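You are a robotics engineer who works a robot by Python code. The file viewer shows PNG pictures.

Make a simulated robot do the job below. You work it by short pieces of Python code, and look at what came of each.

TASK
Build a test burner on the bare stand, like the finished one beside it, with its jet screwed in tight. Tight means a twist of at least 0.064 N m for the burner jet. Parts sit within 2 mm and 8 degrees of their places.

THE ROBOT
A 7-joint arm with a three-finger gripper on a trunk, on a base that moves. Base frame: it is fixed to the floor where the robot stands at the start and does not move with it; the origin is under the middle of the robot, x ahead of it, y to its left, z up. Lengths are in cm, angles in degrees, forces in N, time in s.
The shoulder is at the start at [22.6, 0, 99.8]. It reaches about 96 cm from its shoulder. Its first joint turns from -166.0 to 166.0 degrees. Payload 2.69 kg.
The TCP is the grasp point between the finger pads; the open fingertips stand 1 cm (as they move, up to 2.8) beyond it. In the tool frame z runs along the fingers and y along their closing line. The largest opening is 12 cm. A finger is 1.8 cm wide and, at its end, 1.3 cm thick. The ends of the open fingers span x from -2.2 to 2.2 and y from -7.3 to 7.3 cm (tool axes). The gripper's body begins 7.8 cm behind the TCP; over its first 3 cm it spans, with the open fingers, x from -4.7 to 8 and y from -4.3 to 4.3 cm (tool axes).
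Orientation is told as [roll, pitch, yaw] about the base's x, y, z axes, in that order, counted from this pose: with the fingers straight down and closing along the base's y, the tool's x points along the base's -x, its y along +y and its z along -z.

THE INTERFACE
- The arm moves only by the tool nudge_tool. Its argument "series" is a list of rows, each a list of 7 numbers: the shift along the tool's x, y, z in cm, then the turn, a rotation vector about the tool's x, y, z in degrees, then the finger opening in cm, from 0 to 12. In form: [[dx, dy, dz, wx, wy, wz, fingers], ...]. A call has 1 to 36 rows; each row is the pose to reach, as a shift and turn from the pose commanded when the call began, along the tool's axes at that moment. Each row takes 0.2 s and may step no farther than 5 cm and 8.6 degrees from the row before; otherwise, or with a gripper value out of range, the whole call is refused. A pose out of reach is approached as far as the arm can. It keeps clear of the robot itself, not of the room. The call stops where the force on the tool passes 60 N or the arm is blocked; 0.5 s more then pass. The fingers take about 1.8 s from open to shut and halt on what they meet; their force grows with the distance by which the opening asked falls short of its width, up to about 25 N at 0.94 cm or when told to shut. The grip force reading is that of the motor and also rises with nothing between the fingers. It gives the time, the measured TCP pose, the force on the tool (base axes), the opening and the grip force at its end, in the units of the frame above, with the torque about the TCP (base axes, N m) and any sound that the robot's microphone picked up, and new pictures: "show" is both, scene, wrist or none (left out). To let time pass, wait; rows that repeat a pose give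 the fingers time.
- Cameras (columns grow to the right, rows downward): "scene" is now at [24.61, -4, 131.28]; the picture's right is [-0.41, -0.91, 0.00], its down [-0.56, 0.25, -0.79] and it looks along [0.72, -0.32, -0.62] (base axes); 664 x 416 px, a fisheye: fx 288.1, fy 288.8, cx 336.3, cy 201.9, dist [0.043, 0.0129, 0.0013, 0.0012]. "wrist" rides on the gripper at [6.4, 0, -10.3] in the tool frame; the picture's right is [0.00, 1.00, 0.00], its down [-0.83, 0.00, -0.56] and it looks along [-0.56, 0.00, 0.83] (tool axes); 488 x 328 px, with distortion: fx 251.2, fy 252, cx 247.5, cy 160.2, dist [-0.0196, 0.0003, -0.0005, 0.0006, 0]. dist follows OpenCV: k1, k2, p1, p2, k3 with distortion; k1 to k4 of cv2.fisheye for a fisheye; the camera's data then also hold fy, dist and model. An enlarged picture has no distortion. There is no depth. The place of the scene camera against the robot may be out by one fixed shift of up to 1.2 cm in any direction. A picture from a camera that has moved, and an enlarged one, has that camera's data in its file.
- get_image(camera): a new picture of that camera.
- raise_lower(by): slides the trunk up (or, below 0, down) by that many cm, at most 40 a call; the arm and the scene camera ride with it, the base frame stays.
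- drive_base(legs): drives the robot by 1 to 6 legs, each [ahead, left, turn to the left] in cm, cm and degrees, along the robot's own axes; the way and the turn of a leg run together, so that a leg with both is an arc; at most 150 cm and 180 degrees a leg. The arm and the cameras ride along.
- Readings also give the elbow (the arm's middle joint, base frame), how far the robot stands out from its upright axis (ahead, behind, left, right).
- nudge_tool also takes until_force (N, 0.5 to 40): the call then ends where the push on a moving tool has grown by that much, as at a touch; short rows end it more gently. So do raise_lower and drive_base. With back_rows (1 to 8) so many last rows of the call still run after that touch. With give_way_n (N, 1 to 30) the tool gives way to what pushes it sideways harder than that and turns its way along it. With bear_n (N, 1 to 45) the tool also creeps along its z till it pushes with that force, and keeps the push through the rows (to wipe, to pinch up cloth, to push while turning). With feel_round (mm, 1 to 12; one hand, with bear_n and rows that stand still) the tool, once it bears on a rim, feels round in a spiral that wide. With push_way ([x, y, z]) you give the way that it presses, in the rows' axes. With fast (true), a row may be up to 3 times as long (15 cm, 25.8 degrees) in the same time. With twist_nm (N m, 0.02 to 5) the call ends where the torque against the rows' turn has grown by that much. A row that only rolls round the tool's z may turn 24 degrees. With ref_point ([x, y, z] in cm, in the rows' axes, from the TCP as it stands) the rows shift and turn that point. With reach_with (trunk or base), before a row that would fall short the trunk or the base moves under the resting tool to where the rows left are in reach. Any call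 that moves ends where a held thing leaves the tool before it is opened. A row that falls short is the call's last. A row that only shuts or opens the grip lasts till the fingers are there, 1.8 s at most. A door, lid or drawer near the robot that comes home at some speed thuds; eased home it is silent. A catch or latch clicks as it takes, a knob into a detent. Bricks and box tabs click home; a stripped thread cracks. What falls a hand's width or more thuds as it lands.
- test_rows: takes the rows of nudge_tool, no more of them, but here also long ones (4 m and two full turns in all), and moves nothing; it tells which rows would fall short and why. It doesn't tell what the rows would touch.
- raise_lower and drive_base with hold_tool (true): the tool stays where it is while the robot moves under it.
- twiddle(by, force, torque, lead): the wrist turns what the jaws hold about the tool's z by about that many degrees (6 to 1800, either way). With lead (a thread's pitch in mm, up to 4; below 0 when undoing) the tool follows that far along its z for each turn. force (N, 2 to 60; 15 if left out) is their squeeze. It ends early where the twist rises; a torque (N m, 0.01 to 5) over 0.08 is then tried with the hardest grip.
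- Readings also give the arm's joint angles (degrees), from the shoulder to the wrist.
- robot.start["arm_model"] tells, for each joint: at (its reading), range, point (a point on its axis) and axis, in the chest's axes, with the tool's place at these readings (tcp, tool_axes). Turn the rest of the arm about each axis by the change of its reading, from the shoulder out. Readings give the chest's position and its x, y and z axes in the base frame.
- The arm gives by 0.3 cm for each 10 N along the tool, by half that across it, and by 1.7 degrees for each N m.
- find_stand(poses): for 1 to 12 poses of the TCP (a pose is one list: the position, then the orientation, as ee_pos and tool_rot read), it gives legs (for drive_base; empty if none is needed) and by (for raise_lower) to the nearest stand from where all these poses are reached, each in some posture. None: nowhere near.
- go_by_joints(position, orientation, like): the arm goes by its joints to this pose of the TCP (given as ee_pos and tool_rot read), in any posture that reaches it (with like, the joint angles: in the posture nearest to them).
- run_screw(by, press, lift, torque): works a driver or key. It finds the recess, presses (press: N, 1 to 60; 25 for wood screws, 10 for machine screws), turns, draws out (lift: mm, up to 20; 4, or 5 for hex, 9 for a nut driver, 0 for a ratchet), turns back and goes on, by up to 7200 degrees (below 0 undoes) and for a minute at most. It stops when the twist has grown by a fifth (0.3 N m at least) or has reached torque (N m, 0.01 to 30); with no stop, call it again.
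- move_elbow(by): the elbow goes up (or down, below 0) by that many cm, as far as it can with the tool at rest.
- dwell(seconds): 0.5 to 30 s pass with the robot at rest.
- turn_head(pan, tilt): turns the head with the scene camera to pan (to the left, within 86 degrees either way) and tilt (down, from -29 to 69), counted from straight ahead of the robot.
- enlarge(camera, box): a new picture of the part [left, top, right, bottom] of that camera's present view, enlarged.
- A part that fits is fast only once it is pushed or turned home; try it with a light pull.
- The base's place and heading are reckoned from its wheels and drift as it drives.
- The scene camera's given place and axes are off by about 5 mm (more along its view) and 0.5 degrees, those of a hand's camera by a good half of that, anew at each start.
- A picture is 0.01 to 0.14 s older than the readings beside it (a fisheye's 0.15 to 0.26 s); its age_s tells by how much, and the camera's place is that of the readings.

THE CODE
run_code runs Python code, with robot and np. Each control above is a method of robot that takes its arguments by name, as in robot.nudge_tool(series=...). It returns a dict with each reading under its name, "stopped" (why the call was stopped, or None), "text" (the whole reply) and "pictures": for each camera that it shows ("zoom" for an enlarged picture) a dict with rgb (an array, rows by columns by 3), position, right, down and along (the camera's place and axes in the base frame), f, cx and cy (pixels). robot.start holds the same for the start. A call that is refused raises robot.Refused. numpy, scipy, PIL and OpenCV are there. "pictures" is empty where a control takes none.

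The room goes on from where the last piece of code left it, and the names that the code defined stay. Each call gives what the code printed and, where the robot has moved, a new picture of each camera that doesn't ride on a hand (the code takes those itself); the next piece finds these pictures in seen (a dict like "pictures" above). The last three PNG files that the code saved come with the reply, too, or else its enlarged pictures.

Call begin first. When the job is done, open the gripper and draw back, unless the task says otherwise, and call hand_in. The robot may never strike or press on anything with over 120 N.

Request:
begin()

```text
The code runs in /workdir/runs/start0.
t: 0.0
ee_pos: [25.6, -42.64, 103.11]
tool_rot: [0.1, 0.0, 0.0]
wrist_force: [0.5, 0.2, 0.0]
ft_torque: [0.0, 0.0, 0.01]
opening: 11.98
grip_force: 0.2
joint angles: [27.5, 114.6, 67.5, 102.7, 60.1, 104.4, 40.9]
elbow: [49.67, -17.8, 116.14]
trunk travel left (down, up): [-57.5, 3.8]
robot x, y, heading: [-0.01, -0.17, 0.2]
stands out: [56.9, 30.6, 30.6, 50.8]
chest position: [12.69, 0.04, 99.76]
chest axes: [[1.0, 0.0, 0.0], [0.0, 1.0, 0.0], [0.0, 0.0, 1.0]]
head pan, tilt: [-23.9, 38.0]
at 0 s; pictures: scene
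```

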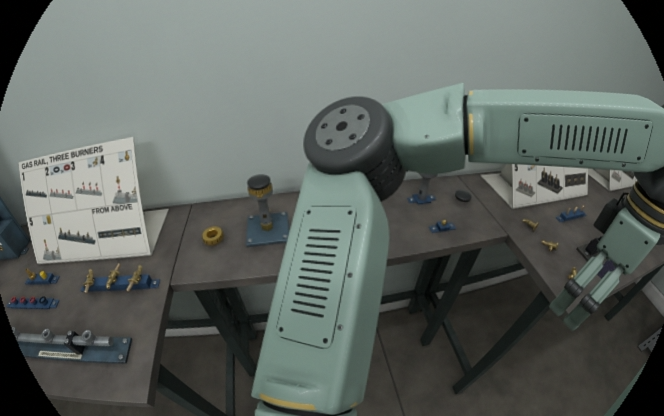

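```python
print({k:v for k,v in robot.start.items() if k not in('pictures','text')})
r=robot.enlarge(camera='scene',box=[180,150,340,270])
r=robot.enlarge(camera='scene',box=[380,150,520,250])
r=robot.get_image(camera='wrist')
from PIL import Image
Image.fromarray(r['pictures']['wrist']['rgb']).save('w.png')
print({k:v for k,v in r['pictures']['wrist'].items() if k!='rgb'})
```

```text
{'stopped': None, 't': 0.0, 'ee_pos': [25.6, -42.64, 103.11], 'tool_rot': [0.1, 0.0, 0.0], 'wrist_force': [0.5, 0.2, 0.0], 'ft_torque': [0.0, 0.0, 0.01], 'opening': 11.98, 'grip_force': 0.2, 'joint angles': [27.5, 114.6, 67.5, 102.7, 60.1, 104.4, 40.9], 'elbow': [49.67, -17.8, 116.14], 'trunk travel left (down, up)': [-57.5, 3.8], 'robot x, y, heading': [-0.01, -0.17, 0.2], 'stands out': [56.9, 30.6, 30.6, 50.8], 'chest position': [12.69, 0.04, 99.76], 'chest axes': [[1.0, 0.0, 0.0], [0.0, 1.0, 0.0], [0.0, 0.0, 1.0]], 'head pan, tilt': [-23.9, 38.0], 'arm_model': {'at': [27.55, 114.57, 67.47, 102.72, 60.11, 104.36, 40.94], 'range': [[-164.0, 164.0], [-66.0, 124.0], [-147.0, 147.0], [2.0, 147.0], [-164.0, 164.0], [-115.0, 115.0], [-172.0, 172.0]], 'point': [[10.0, 0.0, 10.0], [10.0, 0.0, 0.0], [18.71, -4.54, 4.49], [37.02, -17.77, 16.2], [30.92, -27.11, 20.76], [13.0, -42.63, 26.84], [13.0, -42.63, 19.84]], 'axis': [[0.0, 0.0, -1.0], [-0.4625, -0.8866, 0.0], [0.8063, -0.4206, 0.4158], [0.1633, -0.5174, -0.84], [-0.732, -0.6344, 0.2484], [0.6548, -0.7558, -0.0004], [-0.0006, 0.0, -1.0]], 'slides': [False, False, False, False, False, False, False], 'tcp': [12.99, -42.64, 3.3], 'tool_axes': [[-1.0, 0.0006, 0.0006], [0.0006, 1.0, 0.0], [-0.0006, 0.0, -1.0]]}}
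{'position': array([ 18.97, -42.77, 113.46]), 'right': array([-0.0026,  1.    , -0.0013]), 'down': array([0.831 , 0.0029, 0.5564]), 'along': array([ 5.564e-01,  4.000e-04, -8.310e-01]), 'f': 251.2, 'cx': 247.5, 'cy': 160.2, 'fy': 252.0, 'dist': array([-0.0196,  0.0003, -0.0005,  0.0006,  0.    ]), 'model': 'radial', 'age_s': 0.038}
at 0 s; pictures: w.png
```

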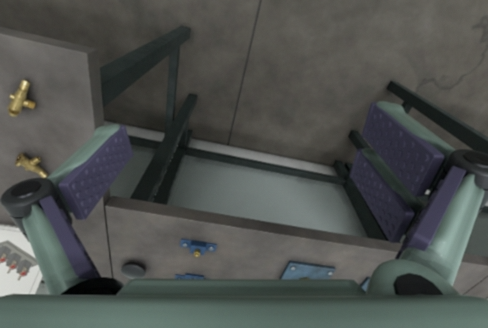

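```python
r=robot.enlarge(camera='scene',box=[180,160,320,260])
r=robot.enlarge(camera='scene',box=[380,160,500,250])
r=robot.enlarge(camera='scene',box=[0,120,200,380])
print({k:v for k,v in r['pictures']['zoom'].items() if k!='rgb'})
```

```text
{'position': array([ 24.61,  -4.  , 131.28]), 'right': array([-0.4056, -0.9141,  0.    ]), 'down': array([-0.5624,  0.2495, -0.7883]), 'along': array([ 0.7206, -0.3197, -0.6153]), 'f': 253.0, 'cx': 542.5, 'cy': 121.2, 'age_s': 0.184}
at 0 s; pictures: 005_zoom.png, 006_zoom.png, 007_zoom.png
```

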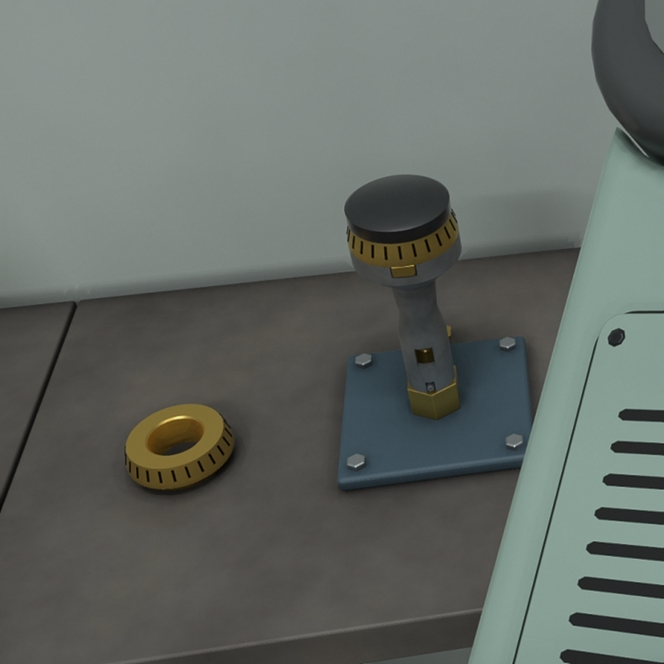

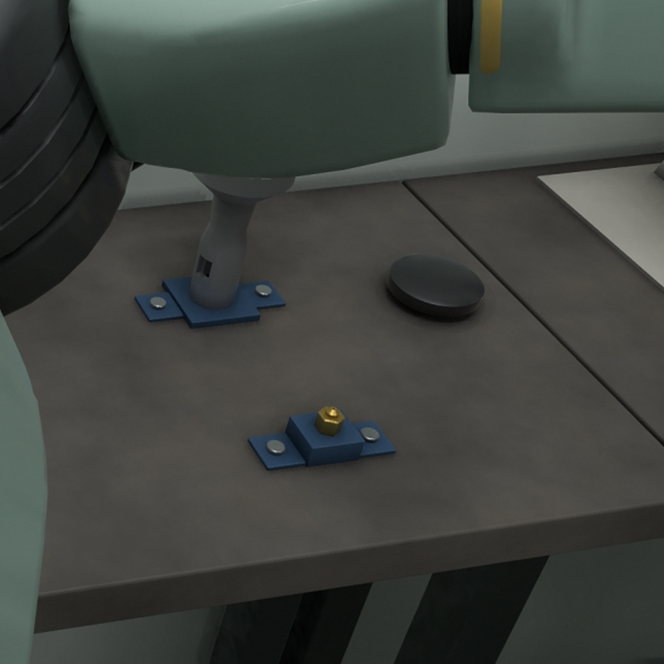

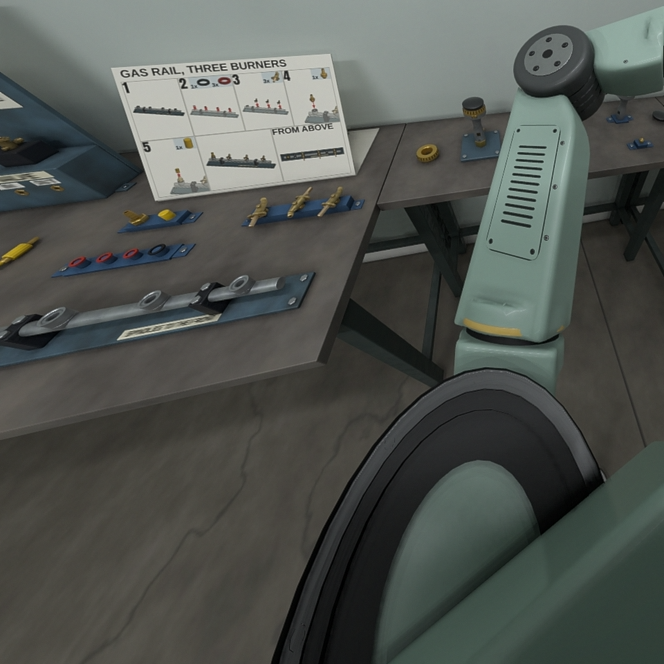

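```python
r=robot.move_elbow(by=-20)
print(r['text'])
```

```text
t: 1.0
ee_pos: [25.59, -42.62, 103.1]
tool_rot: [0.1, 0.1, 0.0]
wrist_force: [0.6, 0.3, -0.1]
ft_torque: [0.03, 0.02, 0.04]
opening: 11.98
grip_force: 0.2
joint angles: [33.2, 103.6, 59.7, 102.9, 68.0, 115.1, 35.3]
elbow: [49.8, -21.52, 110.43]
out of reach, approached as far as the arm can: row 1
trunk travel left (down, up): [-57.5, 3.8]
robot x, y, heading: [-0.01, -0.17, 0.2]
stands out: [56.9, 30.6, 30.6, 50.8]
chest position: [12.63, -0.13, 99.88]
chest axes: [[1.0, 0.0, 0.0001], [0.0, 1.0, -0.0001], [-0.0001, 0.0001, 1.0]]
head pan, tilt: [-23.9, 38.0]
at 1 s; pictures: scene
```

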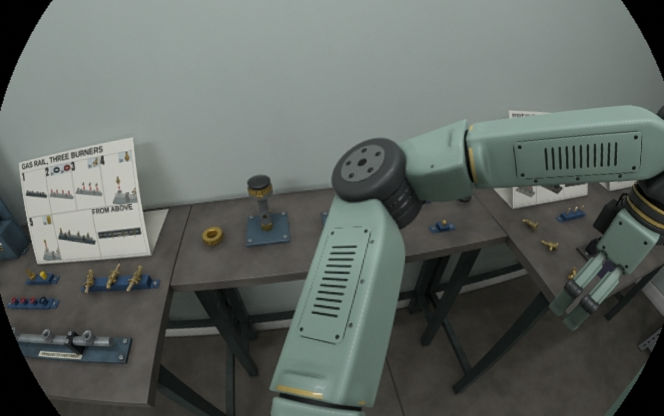

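```python
import cv2, numpy as np
from scipy.spatial.transform import Rotation as Rot
from PIL import Image, ImageDraw
np.set_printoptions(precision=3,suppress=True)
R0=np.diag([-1.,1,-1])
def rpy2R(r): return Rot.from_euler('xyz',r,degrees=True).as_matrix()@R0
def R2rpy(R): return Rot.from_matrix(R@R0.T).as_euler('xyz',degrees=True)
def camM(c): return np.array([c['right'],c['down'],c['along']],float)
def ray(c,u,v):
    K=np.array([[c['f'],0,c['cx']],[0,c.get('fy',c['f']),c['cy']],[0,0,1.]])
    p=np.array([[[u,v]]],float)
    if 'dist' in c and c['dist'] is not None and len(c['dist']):
        if 'fish' in c.get('model',''): q=cv2.fisheye.undistortPoints(p,K,np.array(c['dist'],float))[0,0]
        else: q=cv2.undistortPoints(p,K,np.array(c['dist'],float))[0,0]
    else: q=np.array([(u-c['cx'])/c['f'],(v-c['cy'])/c.get('fy',c['f'])])
    d=camM(c).T@np.array([q[0],q[1],1]); return np.array(c['position'],float),d/np.linalg.norm(d)
def proj(c,P):
    P=np.atleast_2d(np.array(P,float)); X=(P-c['position'])@camM(c).T
    K=np.array([[c['f'],0,c['cx']],[0,c.get('fy',c['f']),c['cy']],[0,0,1.]])
    if 'dist' in c and c['dist'] is not None and len(c['dist']):
        if 'fish' in c.get('model',''): return cv2.fisheye.projectPoints(X[None],np.zeros(3),np.zeros(3),K,np.array(c['dist'],float))[0].reshape(-1,2)
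        return cv2.projectPoints(X,np.zeros(3),np.zeros(3),K,np.array(c['dist'],float))[0].reshape(-1,2)
    return np.c_[X[:,0]/X[:,2]*K[0,0]+K[0,2],X[:,1]/X[:,2]*K[1,1]+K[1,2]]
def onz(c,u,v,z):
    o,d=ray(c,u,v); return o+d*(z-o[2])/d[2]
def tri(obs):
    A=np.zeros((3,3));b=np.zeros(3);rs=[ray(*o) for o in obs]
    for o,d in rs:
        M=np.eye(3)-np.outer(d,d);A+=M;b+=M@o
    P=np.linalg.solve(A,b)
    return P,[round(float(np.linalg.norm(np.cross(P-o,d))),3) for o,d in rs]
S=seen['scene']; print({k:v for k,v in S.items() if k!='rgb'})
W=robot.get_image(camera='wrist')['pictures']['wrist']
print(tri([(S,443,224),(W,197,253)]))
S0=robot.start['pictures']['scene']
print(tri([(S0,463,196),(W,134,269)]))
for n,p in dict(ring=(212,237),fin=(267,232),edgeL=(170,286),edgeR=(507,238),backL=(190,205),backR=(448,178),leftcorner=(150,405),rt=(540,290),tube=(421,199)).items(): print(n,onz(S0,*p,75))
```

```text
{'position': array([ 24.61,  -3.99, 131.38]), 'right': array([-0.406, -0.914,  0.   ]), 'down': array([-0.562,  0.249, -0.788]), 'along': array([ 0.721, -0.32 , -0.615]), 'f': 288.1, 'cx': 336.3, 'cy': 201.9, 'fy': 288.8, 'dist': array([0.043, 0.013, 0.001, 0.001]), 'model': 'fisheye', 'age_s': 0.172}
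(array([ 63.613, -53.034,  80.787]), [0.269, 0.269])
(array([ 71.452, -68.696,  79.784]), [0.03, 0.03])
ring [90.058  6.305 75.   ]
fin [85.817 -9.539 75.   ]
edgeL [76.021 19.324 75.   ]
edgeR [ 53.549 -73.096  75.   ]
backL [109.032  12.665  75.   ]
backR [ 86.822 -77.333  75.   ]
leftcorner [46.848 25.621 75.   ]
rt [ 35.024 -66.636  75.   ]
tube [ 80.602 -59.423  75.   ]
at 1 s; pictures: none, as the robot has not moved
```

```python
st={'last':robot.dwell(seconds=0.5),'open':12}
def upd(r):
    if 'ee_pos' in r: st['last']=r
    return r
def pose():
    r=st['last']; return np.array(r['ee_pos'],float),rpy2R(r['tool_rot'])
def brief(r):
    print('t',r['t'],'pos',r['ee_pos'],'rot',r['tool_rot'],'F',r['wrist_force'],'T',r['ft_torque'],'open',r['opening'],'gf',r['grip_force'],'stop',r['stopped'],'J',r['joint angles'])
    known=('t:','ee_pos','tool_rot','wrist_force','ft_torque','opening','grip_force','joint angles','elbow','trunk travel','robot x','stands out','chest ','head pan')
    for l in r['text'].split('\n'):
        if not l.startswith(known): print('   >',l)
def rows_to(P,R,g,step=4.0,astep=7.0,p0=None,Rs=None):
    if p0 is None: p0,Rs=pose()
    d=Rs.T@(np.array(P,float)-p0); w=Rot.from_matrix(Rs.T@R).as_rotvec(degrees=True)
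    n=int(max(1,np.ceil(np.linalg.norm(d)/step),np.ceil(np.linalg.norm(w)/astep)))
    return [list(map(float,np.r_[d*i/n,w*i/n,g])) for i in range(1,n+1)]
def move(P=None,rpy=None,g=None,step=4.0,astep=7.0,hold=0,quiet=False,**kw):
    p0,Rs=pose()
    if P is None: P=p0
    R=Rs if rpy is None else (rpy if np.shape(rpy)==(3,3) else rpy2R(rpy))
    if g is None: g=st['open']
    st['open']=g
    rows=rows_to(P,R,g,step,astep)
    while len(rows)+hold>36:
        r=upd(robot.nudge_tool(series=rows[:30],**kw))
        if r['stopped']: brief(r); return r
        rows=rows_to(P,R,g,step,astep)
    rows+= [rows[-1]]*hold
    r=upd(robot.nudge_tool(series=rows,**kw))
    if not quiet: brief(r)
    return r
def test(P,rpy):
    R=rpy if np.shape(rpy)==(3,3) else rpy2R(rpy)
    print(robot.test_rows(series=rows_to(P,R,st['open'])[:36])['text'])
def pic(cam='wrist',name=None,scale=1):
    c=robot.get_image(camera=cam)['pictures'][cam]
    if name:
        im=Image.fromarray(c['rgb'])
        if scale!=1: im=im.resize((int(im.width*scale),int(im.height*scale)),Image.LANCZOS)
        im.save(name)
    return c
def zoom(cam,box,name=None):
    c=robot.enlarge(camera=cam,box=[int(round(b)) for b in box])['pictures']['zoom']
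    if name: Image.fromarray(c['rgb']).save(name)
    return c
test([55,-35,108],[0,0,-14])
```

```text
every row is in reach
at 2 s; pictures: scene
```

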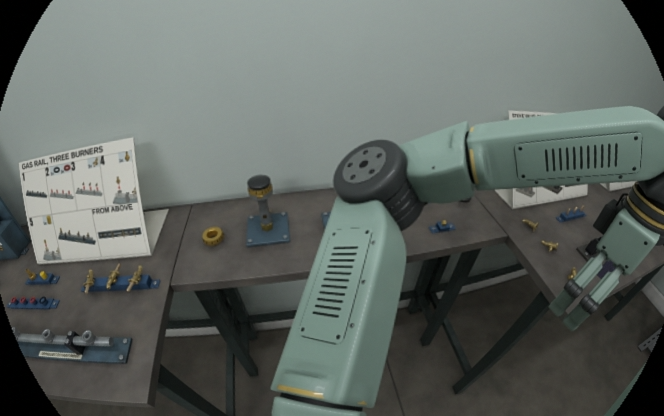

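```python
move([60,-35,106],[0,0,-14])
W1=pic('wrist','w.png',2)
```

```text
t 3.9 pos [59.87, -35.0, 106.08] rot [0.0, 0.2, -14.0] F [0.2, 0.3, -0.2] T [0.02, 0.04, -0.01] open 11.98 gf 0.1 stop None J [-1.0, 110.9, 67.8, 81.3, 70.6, 113.9, 105.4]
   > joints allow a turn about the tool's z of: [60.0, -280.0]
at 4 s; pictures: scene, w.png
```

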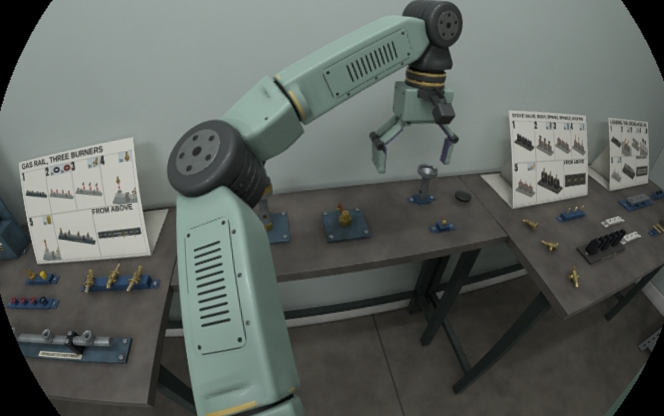

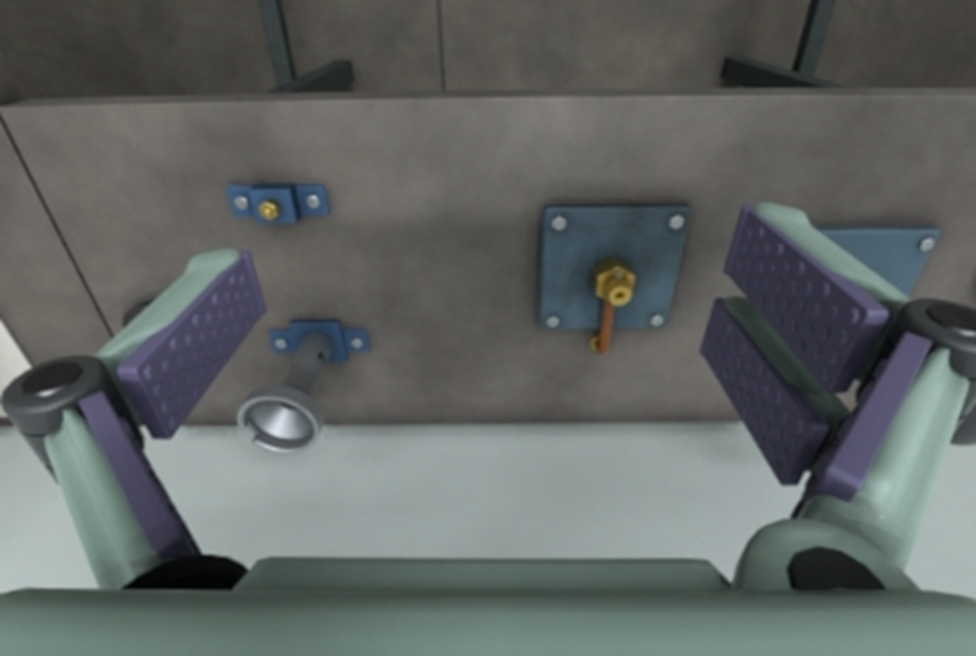

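```python
S1=seen['scene']
Za=zoom('scene',[310,185,380,255],'a.png')
Zb=zoom('scene',[400,155,480,240],'b.png')
Zc=zoom('wrist',[255,90,360,195],'c.png')
```

```text
at 4 s; pictures: a.png, b.png, c.png
```

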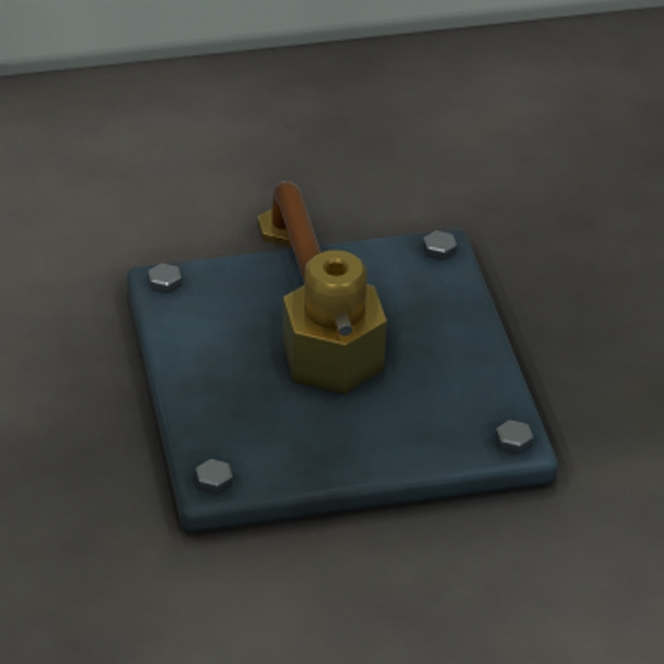

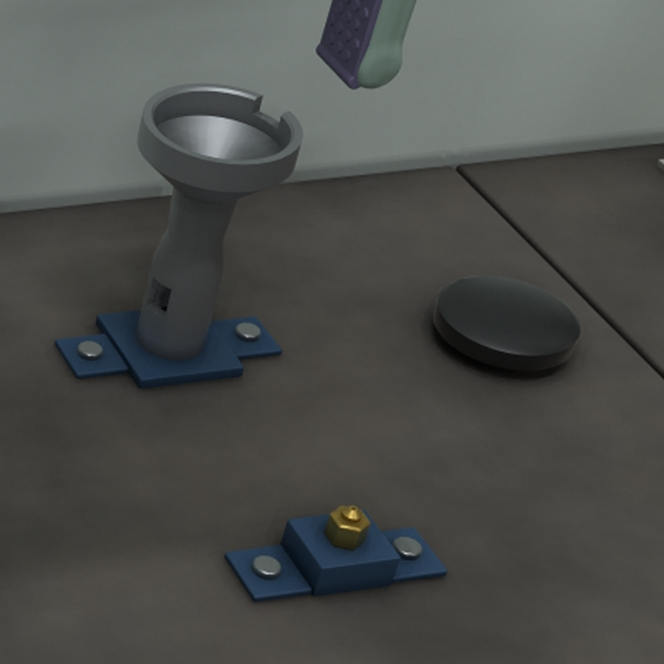

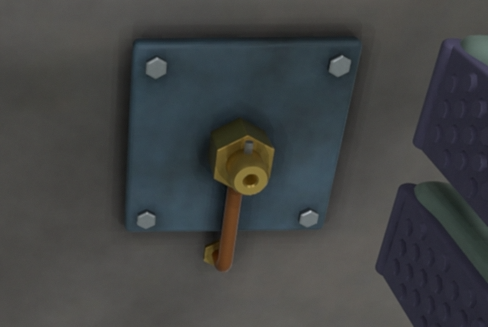

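```python
print('hole',tri([(Za,335,267),(Zc,250,179)]))
print('pin',tri([(Za,344,328),(Zc,249,144)]))
for a,b in [((213,473),(339,65)),((514,434),(155,67)),((164,275),(308,217)),((439,242),(146,219))]: print('bolt',tri([(Za,*a),(Zc,*b)]))
print('jet',tri([(Zb,352,512),(W1,134,105.5)]))
print('tube',tri([(Zb,220,124),(W1,140,210)]))
Zd=zoom('wrist',[100,140,200,240],'a.png')
Ze=zoom('wrist',[100,65,180,135],'b.png')
```

```text
hole (array([ 74.701, -28.987,  83.994]), [0.242, 0.242])
pin (array([ 73.442, -28.679,  82.769]), [0.196, 0.196])
bolt (array([ 71.421, -23.628,  80.619]), [0.241, 0.241])
bolt (array([ 69.368, -32.349,  80.621]), [0.224, 0.224])
bolt (array([ 80.135, -25.664,  80.575]), [0.262, 0.262])
bolt (array([ 78.074, -34.356,  80.625]), [0.236, 0.236])
jet (array([ 62.634, -52.386,  82.441]), [0.127, 0.127])
tube (array([ 74.474, -53.969,  91.252]), [0.22, 0.22])
at 4 s; pictures: a.png, b.png
```

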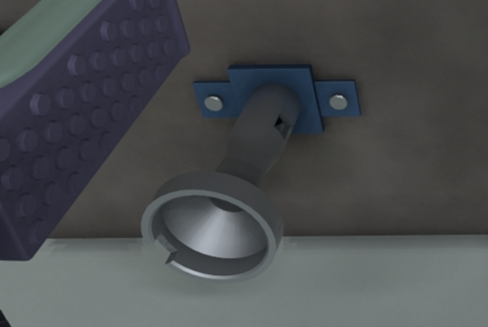

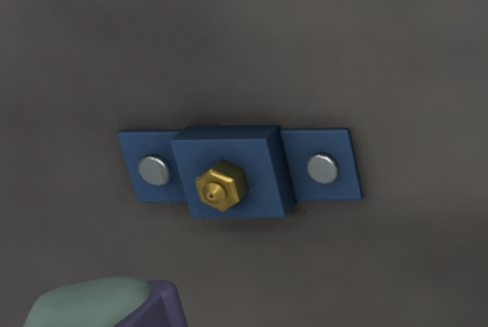

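```python
for n,p in dict(ring=(212,237),fin=(267,232),edgeL=(170,286),edgeR=(507,238),backL=(190,205),backR=(448,178),leftcorner=(150,405),rt=(558,314),rt2=(620,272),cap=(463,197)).items(): print(n,onz(S1,*p,79.5))
print(robot.find_stand(poses=[[71.5,-68.7,81,0,0,-13],[71.5,-68.7,95,0,0,-13],[85,5.5,81,0,0,-13],[74.7,-29,105,0,0,-13]])['text'])
r=upd(robot.turn_head(pan=-50,tilt=65))
```

```text
ring [84.916  5.497 79.5  ]
fin [81.008 -9.105 79.5  ]
edgeL [71.979 17.494 79.5  ]
edgeR [ 51.271 -67.677  79.5  ]
backL [102.404  11.358  79.5  ]
backR [ 81.937 -71.587  79.5  ]
leftcorner [45.095 23.295 79.5  ]
rt [ 26.962 -60.347  79.5  ]
rt2 [ 22.3   -92.343  79.5  ]
cap [ 71.342 -68.724  79.5  ]
legs: [[22.5, -22.5, 0.0]]
by: 0.0
at 5 s; pictures: scene
```

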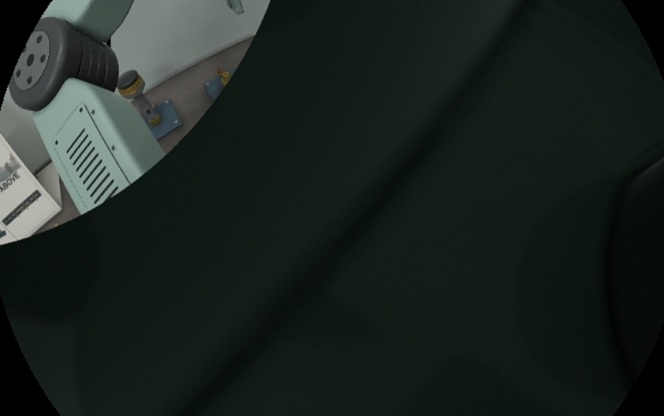

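```python
upd(robot.turn_head(pan=0,tilt=45))
move([56,-18,104],[0,0,0])
r=upd(robot.drive_base(legs=[[10,-17,0],[0,0,-13.4]])); print(r['text'])
```

```text
t 8.3 pos [56.09, -17.99, 103.65] rot [-0.1, -0.4, -0.4] F [0.5, 0.3, 0.0] T [-0.01, 0.01, -0.01] open 11.98 gf 0.1 stop None J [-32.9, 110.0, 59.5, 110.6, 59.3, 108.9, 91.9]
   > joints allow a turn about the tool's z of: [80.0, -270.0]
t: 11.3
ee_pos: [60.59, -47.71, 103.73]
tool_rot: [0.0, -0.1, -13.5]
wrist_force: [-0.2, -0.8, -0.3]
ft_torque: [0.03, -0.01, -0.01]
opening: 11.98
grip_force: 0.1
joint angles: [-32.7, 110.1, 59.6, 110.4, 59.2, 109.1, 91.8]
elbow: [64.44, -14.19, 114.07]
trunk travel left (down, up): [-57.5, 3.8]
robot x, y, heading: [9.94, -17.2, -13.4]
stands out: [61.7, 30.6, 30.6, 30.6]
chest position: [22.46, -20.22, 99.85]
chest axes: [[0.9731, -0.2304, 0.0], [0.2304, 0.9731, 0.0003], [-0.0001, -0.0002, 1.0]]
head pan, tilt: [0.1, 45.0]
at 11 s; pictures: scene
```

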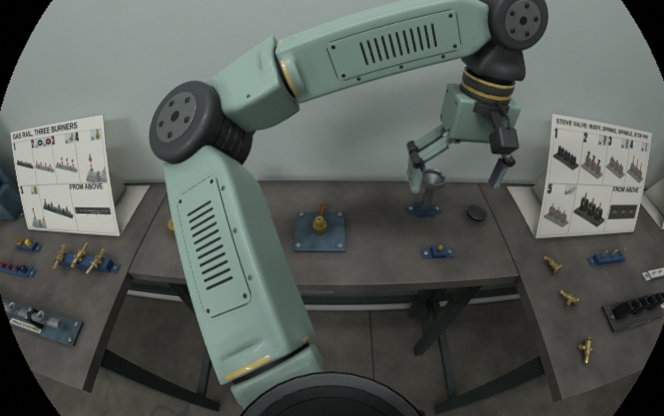

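```python
PSI=-13.3
U=np.array([np.cos(np.radians(PSI)),np.sin(np.radians(PSI)),0]); V=np.array([-U[1],U[0],0]); Z=np.array([0,0,1.])
fin=np.array([81,-9.1,0])
move(fin-13*U+104*Z,[0,0,PSI])
move(fin-13*U+95*Z,[0,0,PSI],hold=2)
Wf=pic('wrist','w.png',2)
```

```text
t 14.0 pos [68.22, -6.06, 103.99] rot [-0.2, -0.2, -13.6] F [-0.6, 0.6, -1.2] T [0.03, -0.01, 0.02] open 11.98 gf 0.1 stop None J [-95.1, 107.5, 59.1, 107.0, 62.1, 112.1, 158.0]
   > joints allow a turn about the tool's z of: [10.0, -20.0]
t 15.3 pos [68.57, -6.19, 94.98] rot [0.1, 0.0, -13.2] F [0.3, -0.6, -0.1] T [0.01, -0.02, 0.03] open 11.98 gf 0.0 stop None J [-98.5, 104.5, 69.4, 116.1, 67.6, 101.3, 157.3]
   > mean force: [-0.21, -0.29, -0.46]
   > joints allow a turn about the tool's z of: [20.0, -50.0]
at 15 s; pictures: scene, w.png
```

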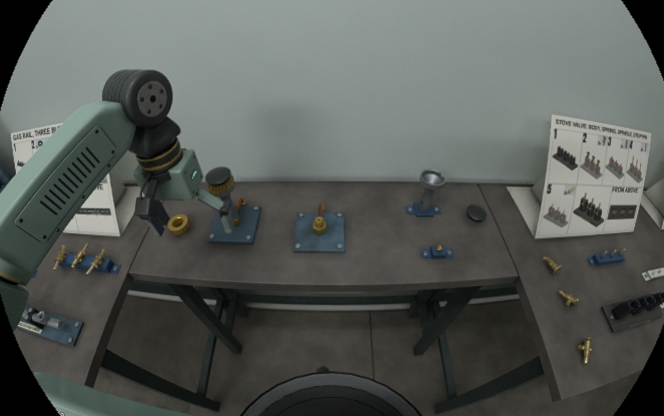

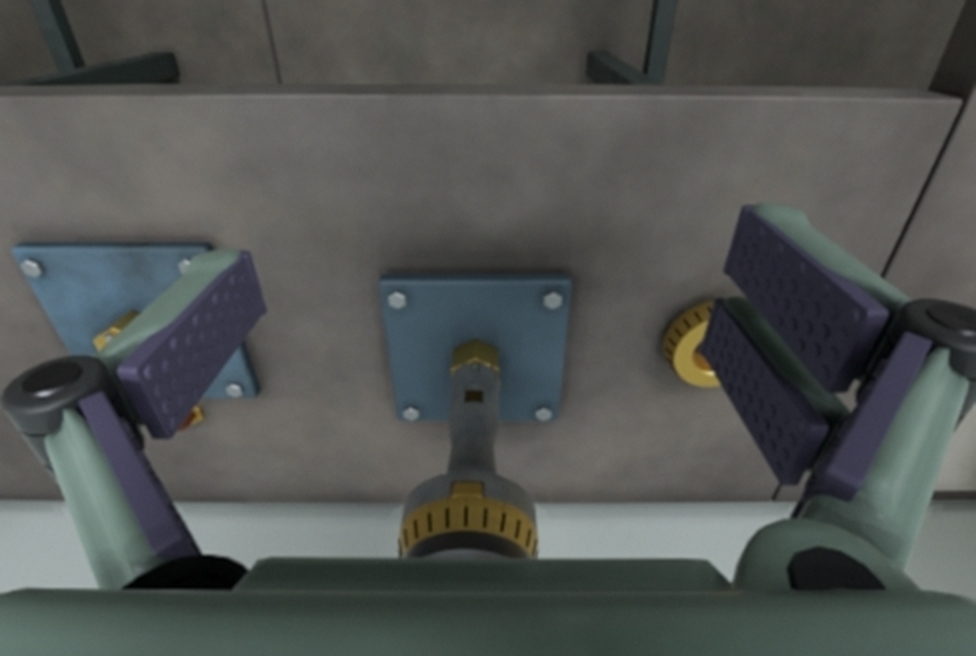

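```python
S2=seen['scene']
Zf1=zoom('wrist',[180,150,300,290],'a.png')
Zf2=zoom('scene',[185,160,275,250],'b.png')
Zr=zoom('scene',[155,200,205,250],'c.png')
```

```text
at 15 s; pictures: a.png, b.png, c.png
```

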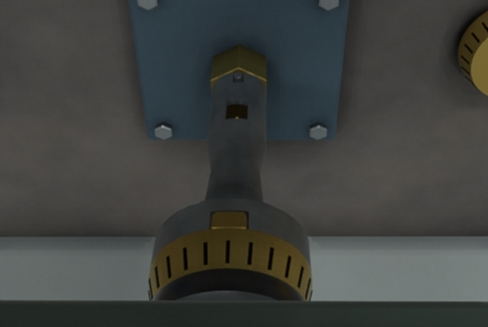

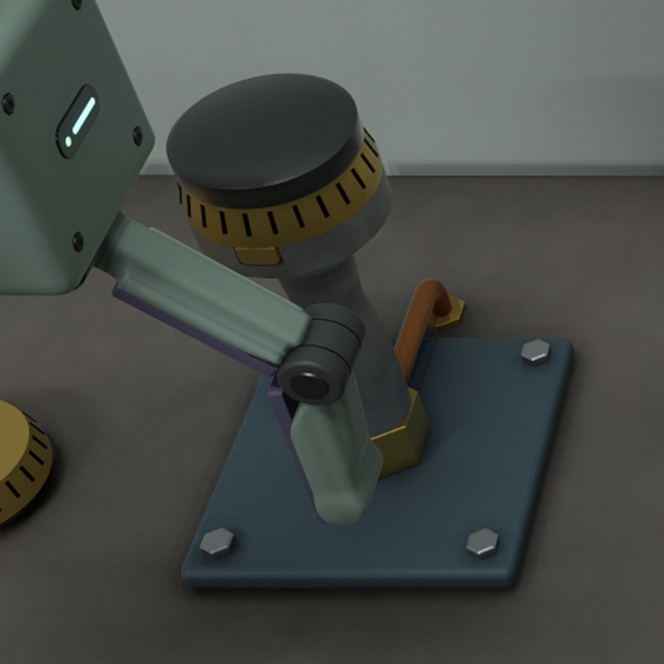

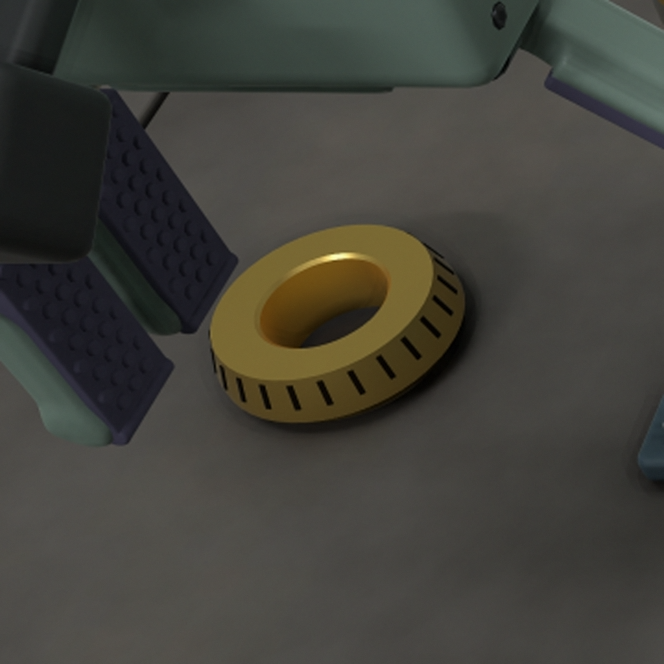

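```python
AM=robot.start['arm_model']
from scipy.optimize import least_squares
def fk(q,full=False):
    R=np.eye(3);t=np.zeros(3);pts=[]
    for i in range(7):
        a=np.array(AM['axis'][i]);p=np.array(AM['point'][i])
        pts.append(R@p+t)
        Ri=Rot.from_rotvec(a/np.linalg.norm(a)*np.radians(q[i]-AM['at'][i])).as_matrix()
        t=t+R@(p-Ri@p); R=R@Ri
    r=st['last'];C=np.array(r['chest axes']).T;c=np.array(r['chest position'])
    P=C@(R@np.array(AM['tcp'])+t)+c; Rt=C@R@np.array(AM['tool_axes']).T
    if full: return P,Rt,[C@p+c for p in pts]
    return P,Rt
print(fk(st['last']['joint angles'])[0],R2rpy(fk(st['last']['joint angles'])[1]),st['last']['ee_pos'])
lo=np.array(AM['range'])[:,0];hi=np.array(AM['range'])[:,1]
def ik(P,R,j3,q0):
    def f(x):
        q=np.r_[x[:2],j3,x[2:]];p,r=fk(q)
        return np.r_[p-P,20*Rot.from_matrix(r@R.T).as_rotvec()]
    s=least_squares(f,np.r_[q0[:2],q0[3:]])
    q=np.r_[s.x[:2],j3,s.x[2:]];q=(q+180)%360-180
    return q,s.cost
for name,P in dict(stand=[74.7,-29,88],standhi=[74.7,-29,100],jet=[62.6,-52.4,84],ring=[85,5.5,83],cap=[71.4,-68.7,83]).items():
    print(name)
    for sg in (1,-1):
      for j3 in (70,90,110,130):
        q,c=ik(np.array(P),rpy2R([0,0,PSI]),sg*j3,np.array([-40*sg,110,0,100,70*sg,90,90*sg]))
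        print('  ',q.round(0),round(c,3),fk(q,True)[2][3].round(0),'ok' if np.all((q>lo)&(q<hi)) else '')
```

```text
[68.536 -6.076 95.036] [  0.06   -0.01  -13.125] [68.57, -6.19, 94.98]
stand
   [-60.  87.  70. 115.  84. 109. 124.] 0.0 [59.  1. 99.] ok
   [-65. 119.  90. 115.  64.  78. 133.] 0.0 [ 54.   0. 117.] ok
   [-60. 143. 110. 115.  41.  59. 149.] 0.0 [ 50.  -8. 128.] 
   [-46. 155. 130. 115.  25.  51. 163.] 0.0 [ 48. -15. 132.] 
   [  51.   87.  -70.  115.  -84.  109. -115.] 0.0 [ 51. -53.  99.] ok
   [  56.  119.  -90.  115.  -64.   78. -124.] 0.0 [ 46. -51. 117.] ok
   [  51.  143. -110.  115.  -41.   59. -140.] 0.0 [ 45. -41. 128.] 
   [  37.  155. -130.  115.  -25.   51. -154.] 0.0 [ 45. -34. 132.] 
standhi
   [-63. 112.  70. 105.  63. 102. 131.] 0.0 [ 56.   1. 115.] ok
   [-70. 142.  90. 105.  39.  78. 150.] 0.0 [ 47.  -6. 128.] 
   [-63. 160. 110. 105.  20.  69. 167.] 0.0 [ 43. -14. 133.] 
   [-48. 167. 130. 105.  11.  67. 175.] 0.0 [ 42. -19. 135.] 
   [  54.  112.  -70.  106.  -63.  102. -122.] 0.0 [ 48. -51. 115.] ok
   [  61.  142.  -90.  106.  -39.   78. -141.] 0.0 [ 42. -43. 128.] 
   [  54.  160. -110.  106.  -20.   69. -158.] 0.0 [ 40. -33. 133.] 
   [  39.  167. -130.  106.  -11.   67. -166.] 0.0 [ 40. -29. 135.] 
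jet
   [-23.  78.  70. 117.  92. 113.  89.] 0.0 [ 67. -19.  93.] ok
   [-29. 109.  90. 117.  73.  81.  93.] 0.0 [ 66. -17. 112.] ok
   [-23. 136. 110. 117.  51.  57. 107.] 0.0 [ 58. -21. 125.] 
   [-10. 150. 130. 117.  32.  47. 122.] 0.0 [ 52. -26. 130.] 
   [  86.   78.  -70.  117.  -92.  113. -151.] 0.0 [ 30. -58.  93.] ok
   [  91.  109.  -90.  117.  -73.   81. -155.] 0.0 [ 27. -56. 112.] ok
   [  86.  136. -110.  117.  -51.   57. -169.] 0.0 [ 31. -48. 125.] 
   [  73.  150. -130.  117.  -32.   47.  176.] 0.0 [ 36. -42. 130.] 
ring
   [ -78.   82.   70.   78.  102.  108. -177.] 0.0 [50.  9. 96.] 
   [ -81.   98.   90.   78.   82.   92. -178.] 0.0 [ 49.   9. 105.] 
   [ -78.  113.  110.   78.   62.   77. -173.] 0.0 [ 49.   6. 113.] 
   [ -70.  125.  130.   78.   43.   66. -165.] 0.0 [ 51.   2. 119.] 
   [  -4.   82.  -70.   78. -102.  108. -101.] 0.0 [ 68. -25.  96.] ok
   [  -2.   98.  -90.   78.  -82.   92. -100.] 0.0 [ 68. -26. 105.] ok
   [  -4.  113. -110.   78.  -62.   77. -105.] 0.0 [ 66. -24. 113.] ok
   [ -12.  125. -130.   78.  -43.   66. -113.] 0.0 [ 63. -20. 119.] 
cap
   [  1.  83.  70.  76. 103. 107. 107.] 0.0 [ 66. -34.  97.] ok
   [ -2.  98.  90.  76.  82.  92. 106.] 0.0 [ 66. -33. 105.] ok
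   [  1. 112. 110.  76.  63.  78. 110.] 0.0 [ 64. -34. 113.] ok
   [  8. 124. 130.  76.  44.  67. 118.] 0.0 [ 60. -36. 118.] ok
   [  72.   83.  -70.   76. -103.  107. -179.] 0.0 [ 38. -58.  97.] 
   [  74.   98.  -90.   76.  -82.   92. -179.] 0.0 [ 37. -58. 105.] 
   [  72.  112. -110.   76.  -63.   78.  177.] 0.0 [ 38. -56. 113.] 
   [  65.  124. -130.   76.  -44.   67.  169.] 0.0 [ 41. -52. 118.] ok
at 15 s; pictures: none, as the robot has not moved
```

```python
import time
stand=np.array([74.7,-29,0])
def fwd(y): return np.array([np.cos(np.radians(y)),np.sin(np.radians(y)),0])
move(fin-13*U+102*Z,[0,0,PSI],quiet=True)
move(stand-4*U+102*Z,[0,0,PSI],quiet=True)
move(stand-4*U+95*Z,[0,0,PSI],hold=2)
t0=time.time()
Wc=pic('wrist','w.png',2)
bolts=np.array([[71.421,-23.628,80.619],[69.368,-32.349,80.621],[80.135,-25.664,80.575],[78.074,-34.356,80.625]])
hole=np.array([74.7,-28.99,84.0])
print(proj(Wc,bolts),proj(Wc,hole))
def zat(cam,c,P,w=80,name=None):
    u,v=proj(c,P)[0]; H,Wd=c['rgb'].shape[:2]
    h=w*H/Wd if cam=='wrist' else w
    l=np.clip(u-w/2,0,Wd-w);t=np.clip(v-h/2,0,H-h)
    return zoom(cam,[l,t,l+w,t+h],name)
z1=zat('wrist',Wc,hole,80,'a.png'); z2=zat('wrist',Wc,bolts[0],80,'b.png')
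print({k:v for k,v in z1.items() if k!='rgb'},z1['rgb'].shape,time.time()-t0)
```

```text
t 18.8 pos [70.89, -27.95, 94.79] rot [0.1, 0.0, -13.2] F [-0.3, -0.8, -0.2] T [0.02, 0.0, -0.03] open 11.98 gf 0.1 stop None J [-69.2, 110.0, 71.8, 117.5, 63.8, 96.0, 126.9]
   > mean force: [0.48, 0.02, -1.19]
   > joints allow a turn about the tool's z of: [50.0, -50.0]
[[294.05   70.073]
 [199.409  69.565]
 [285.664 150.619]
 [207.508 150.393]] [[246.606 128.126]]
{'position': array([ 64.47, -26.59, 105.07]), 'right': array([0.223, 0.975, 0.001]), 'down': array([ 0.81 , -0.186,  0.556]), 'along': array([ 0.542, -0.123, -0.831]), 'f': 1525.4, 'cx': 247.3, 'cy': 359.0, 'age_s': 0.031} (327, 488, 3) 2.825695753097534
at 19 s; pictures: scene, w.png, a.png, b.png
```

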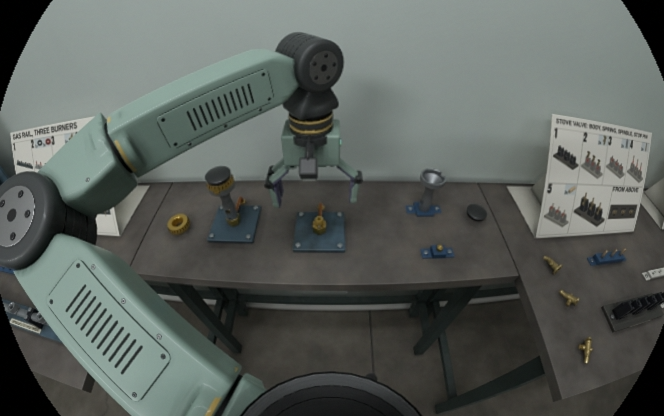

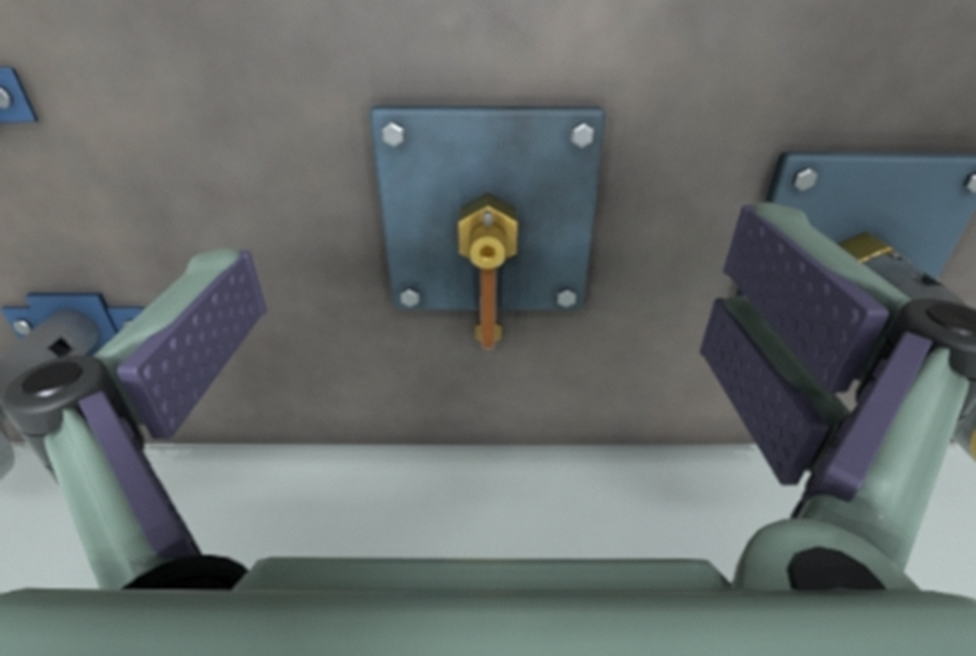

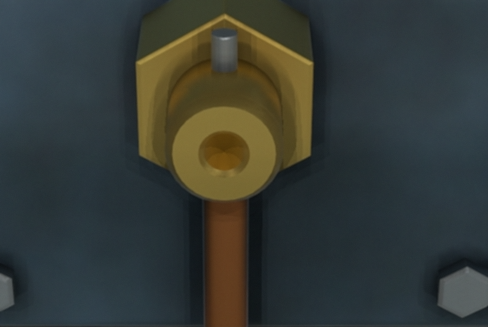

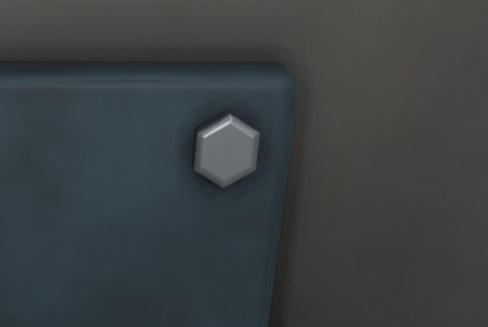

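```python
for dy in (45,90,135,175):
    print(dy); test(stand-3*fwd(PSI+dy)+96*Z,[0,0,PSI+dy])
```

```text
45
every row is in reach
90
every row is in reach
135
every row is in reach
175
every row is in reach
at 19 s; pictures: scene
```

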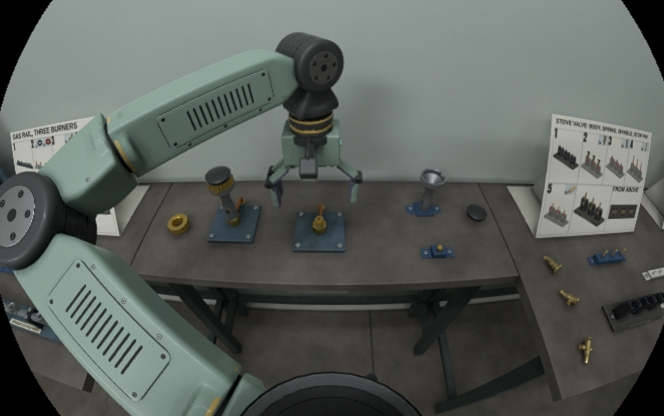

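```python
data=[]
def collect():
    r=upd(robot.dwell(seconds=0.6))
    c=pic('wrist'); d=dict(r=r,c=c,z={})
    for i,P in enumerate(list(bolts)+[hole]):
        u,v=proj(c,P)[0]
        if 8<u<480 and 8<v<270: d['z'][i]=zat('wrist',c,P,80)
    data.append(d); print(r['ee_pos'],r['tool_rot'],r['joint angles'],list(d['z']))
collect()
for dy,off,z in [(45,4,95),(90,4,95),(135,4,95),(180,4,95),(225,4,95)]:
    move(stand-off*fwd(PSI+dy)+z*Z,[0,0,PSI+dy],quiet=True); collect()
def sheet(ims,name,cols=5,s=0.5):
    h,w=int(ims[0].shape[0]*s),int(ims[0].shape[1]*s)
    out=np.zeros((h*((len(ims)+cols-1)//cols),w*cols,3),np.uint8)
    for i,m in enumerate(ims): out[i//cols*h:(i//cols+1)*h,i%cols*w:(i%cols+1)*w]=cv2.resize(m,(w,h),interpolation=cv2.INTER_AREA if s<1 else cv2.INTER_CUBIC)
    Image.fromarray(out).save(name)
sheet([z['rgb'] for d in data for z in d['z'].values()],'a.png')
```

```text
[70.89, -27.96, 94.83] [0.1, 0.0, -13.2] [-69.2, 110.0, 71.7, 117.5, 63.8, 96.0, 126.9] [0, 1, 2, 3, 4]
[71.22, -31.22, 95.02] [0.3, 0.1, 31.3] [-64.4, 112.6, 73.5, 115.4, 62.5, 94.3, 80.1] [0, 1, 2, 3, 4]
[73.84, -32.8, 95.16] [0.0, 0.3, 76.9] [-59.9, 112.6, 76.3, 110.3, 63.9, 93.9, 35.7] [0, 1, 2, 3, 4]
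[76.75, -32.37, 95.05] [-0.2, 0.1, 121.9] [-57.9, 112.1, 78.1, 105.1, 65.7, 94.7, -5.6] [0, 1, 2, 3, 4]
[78.65, -30.03, 95.0] [0.0, 0.1, 166.5] [-59.5, 112.2, 79.4, 102.3, 66.1, 94.9, -45.8] [0, 1, 2, 3, 4]
[78.08, -26.92, 94.88] [0.1, 0.0, -148.4] [-64.1, 110.7, 77.9, 104.3, 66.9, 95.9, -88.6] [0, 1, 2, 3, 4]
at 31 s; pictures: scene, a.png
```

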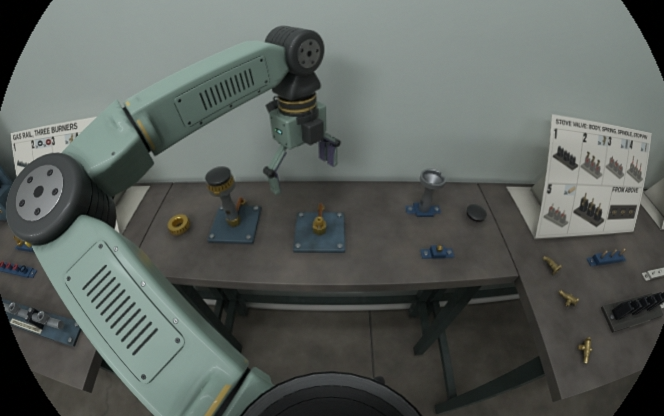

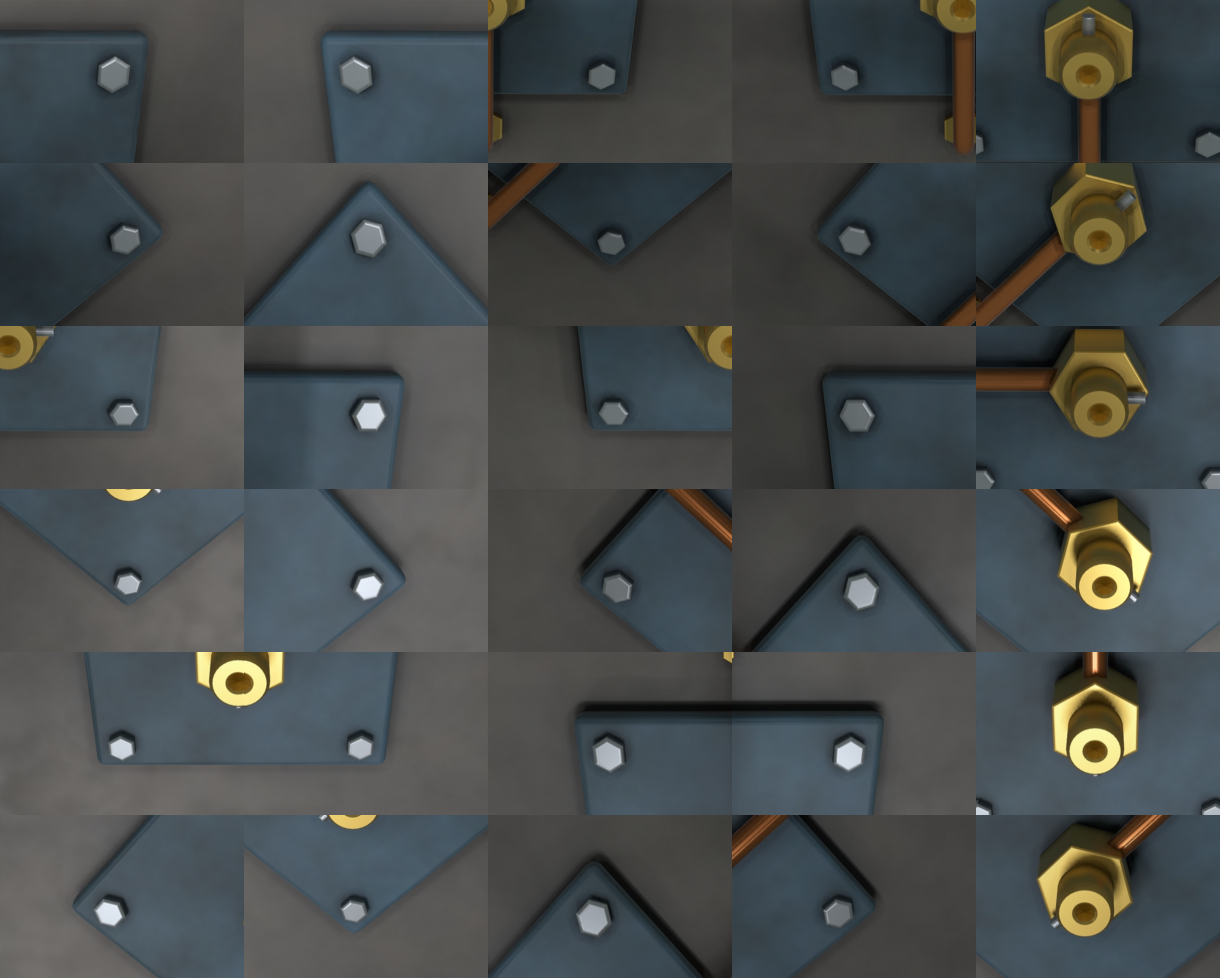

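```python
def tiltR(yaw,ax,deg): return rpy2R([0,0,yaw])@Rot.from_rotvec(np.radians(deg)*np.array(ax,float)).as_matrix()
def lat(y): f=fwd(y); return np.array([-f[1],f[0],0])
for dy,off,la,z,ax,deg in [(180,2,0,89,[0,1,0],0),(135,1,0,90,[0,1,0],0),(90,4,0,90,[0,1,0],18),(90,0,0,92,[1,0,0],15),(90,7,2,99,[0,1,0],0),(45,2,0,89,[0,1,0],0),(0,0,0,90,[0,1,0],15),(0,6,0,90,[0,1,0],-12),(0,2,0,89,[0,1,0],0)]:
    y=PSI+dy
    r=move(stand-off*fwd(y)+la*lat(y)+z*Z,tiltR(y,ax,deg),quiet=True)
    if r['stopped'] or 'out of reach' in r['text']: brief(r)
    collect()
def boltc(z,guess):
    im=z['rgb'].astype(float); g=cv2.GaussianBlur(im[...,0],(0,0),1.0)
    u,v=map(int,guess); 
    ref=np.median(g[v-6:v+7,u-6:u+7]); 
    yy,xx=np.mgrid[:g.shape[0],:g.shape[1]]; rr=np.hypot(xx-u,yy-v)
    bg=np.median(g[(rr>55)&(rr<62)])
    m=((g>(0.55*ref+0.45*bg))&(rr<60)).astype(np.uint8)
    m=cv2.morphologyEx(m,cv2.MORPH_OPEN,np.ones((5,5),np.uint8))
    n,lab,stt,cen=cv2.connectedComponentsWithStats(m)
    k=lab[v,u]
    if k==0: return None
    cs,_=cv2.findContours((lab==k).astype(np.uint8),cv2.RETR_EXTERNAL,cv2.CHAIN_APPROX_NONE)
    h=cv2.convexHull(cs[0]); M=cv2.moments(h)
    return np.array([M['m10']/M['m00'],M['m01']/M['m00']]),h
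ims=[];obs=[]
for k,d in enumerate(data):
    for i in range(4):
        if i in d['z']:
            z=d['z'][i]; g=proj(z,bolts[i]+[-0.15,0,0])[0]
            res=boltc(z,g)
            im=z['rgb'].copy()
            if res is not None:
                cv2.polylines(im,[res[1]],True,(255,0,0),1); obs.append((k,i,res[0]))
            u,v=map(int,g); im=np.pad(im,((70,70),(70,70),(0,0)))[v:v+140,u:u+140].copy()
            cv2.putText(im,f'{k},{i}',(2,14),0,0.5,(255,255,0)); ims.append(im)
sheet(ims,'a.png',cols=10,s=0.9)
```

```text
[76.64, -29.38, 89.01] [-0.2, -0.2, 166.7] [-61.3, 102.5, 79.3, 110.2, 74.5, 95.8, -50.9] [0, 1, 2, 3, 4]
[75.25, -29.85, 89.97] [0.0, 0.1, 121.7] [-61.8, 102.1, 76.7, 112.3, 73.5, 97.2, -8.1] [0, 1, 2, 3, 4]
[73.75, -32.91, 89.99] [0.0, 17.9, 76.6] [-63.7, 89.2, 69.7, 113.5, 71.1, 94.8, 36.7] [0, 1, 2, 3, 4]
[74.66, -29.05, 92.11] [-15.2, 0.3, 76.9] [-68.3, 97.6, 68.7, 124.0, 84.3, 94.8, 32.4] [0, 1, 2, 3, 4]
[71.08, -35.49, 98.93] [0.0, -0.1, 76.6] [-55.2, 109.7, 67.8, 110.3, 63.4, 102.6, 28.1] [0, 1, 2, 3, 4]
[73.04, -29.81, 89.1] [0.2, 0.0, 31.7] [-63.2, 100.9, 76.7, 117.0, 74.1, 96.9, 78.8] [0, 1, 2, 3, 4]
[74.74, -28.97, 89.98] [-0.2, 15.1, -13.1] [-56.9, 104.9, 83.2, 101.8, 62.7, 103.5, 131.8] [0, 1, 2, 3, 4]
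[68.89, -27.72, 89.98] [-0.2, -11.9, -13.4] [-76.8, 104.7, 71.9, 133.6, 77.1, 86.3, 120.4] [0, 1, 2, 3, 4]
[72.75, -28.53, 89.06] [0.1, -0.3, -13.5] [-67.0, 105.4, 78.9, 118.6, 71.5, 91.9, 126.6] [0, 1, 2, 3, 4]
at 50 s; pictures: scene, a.png
```

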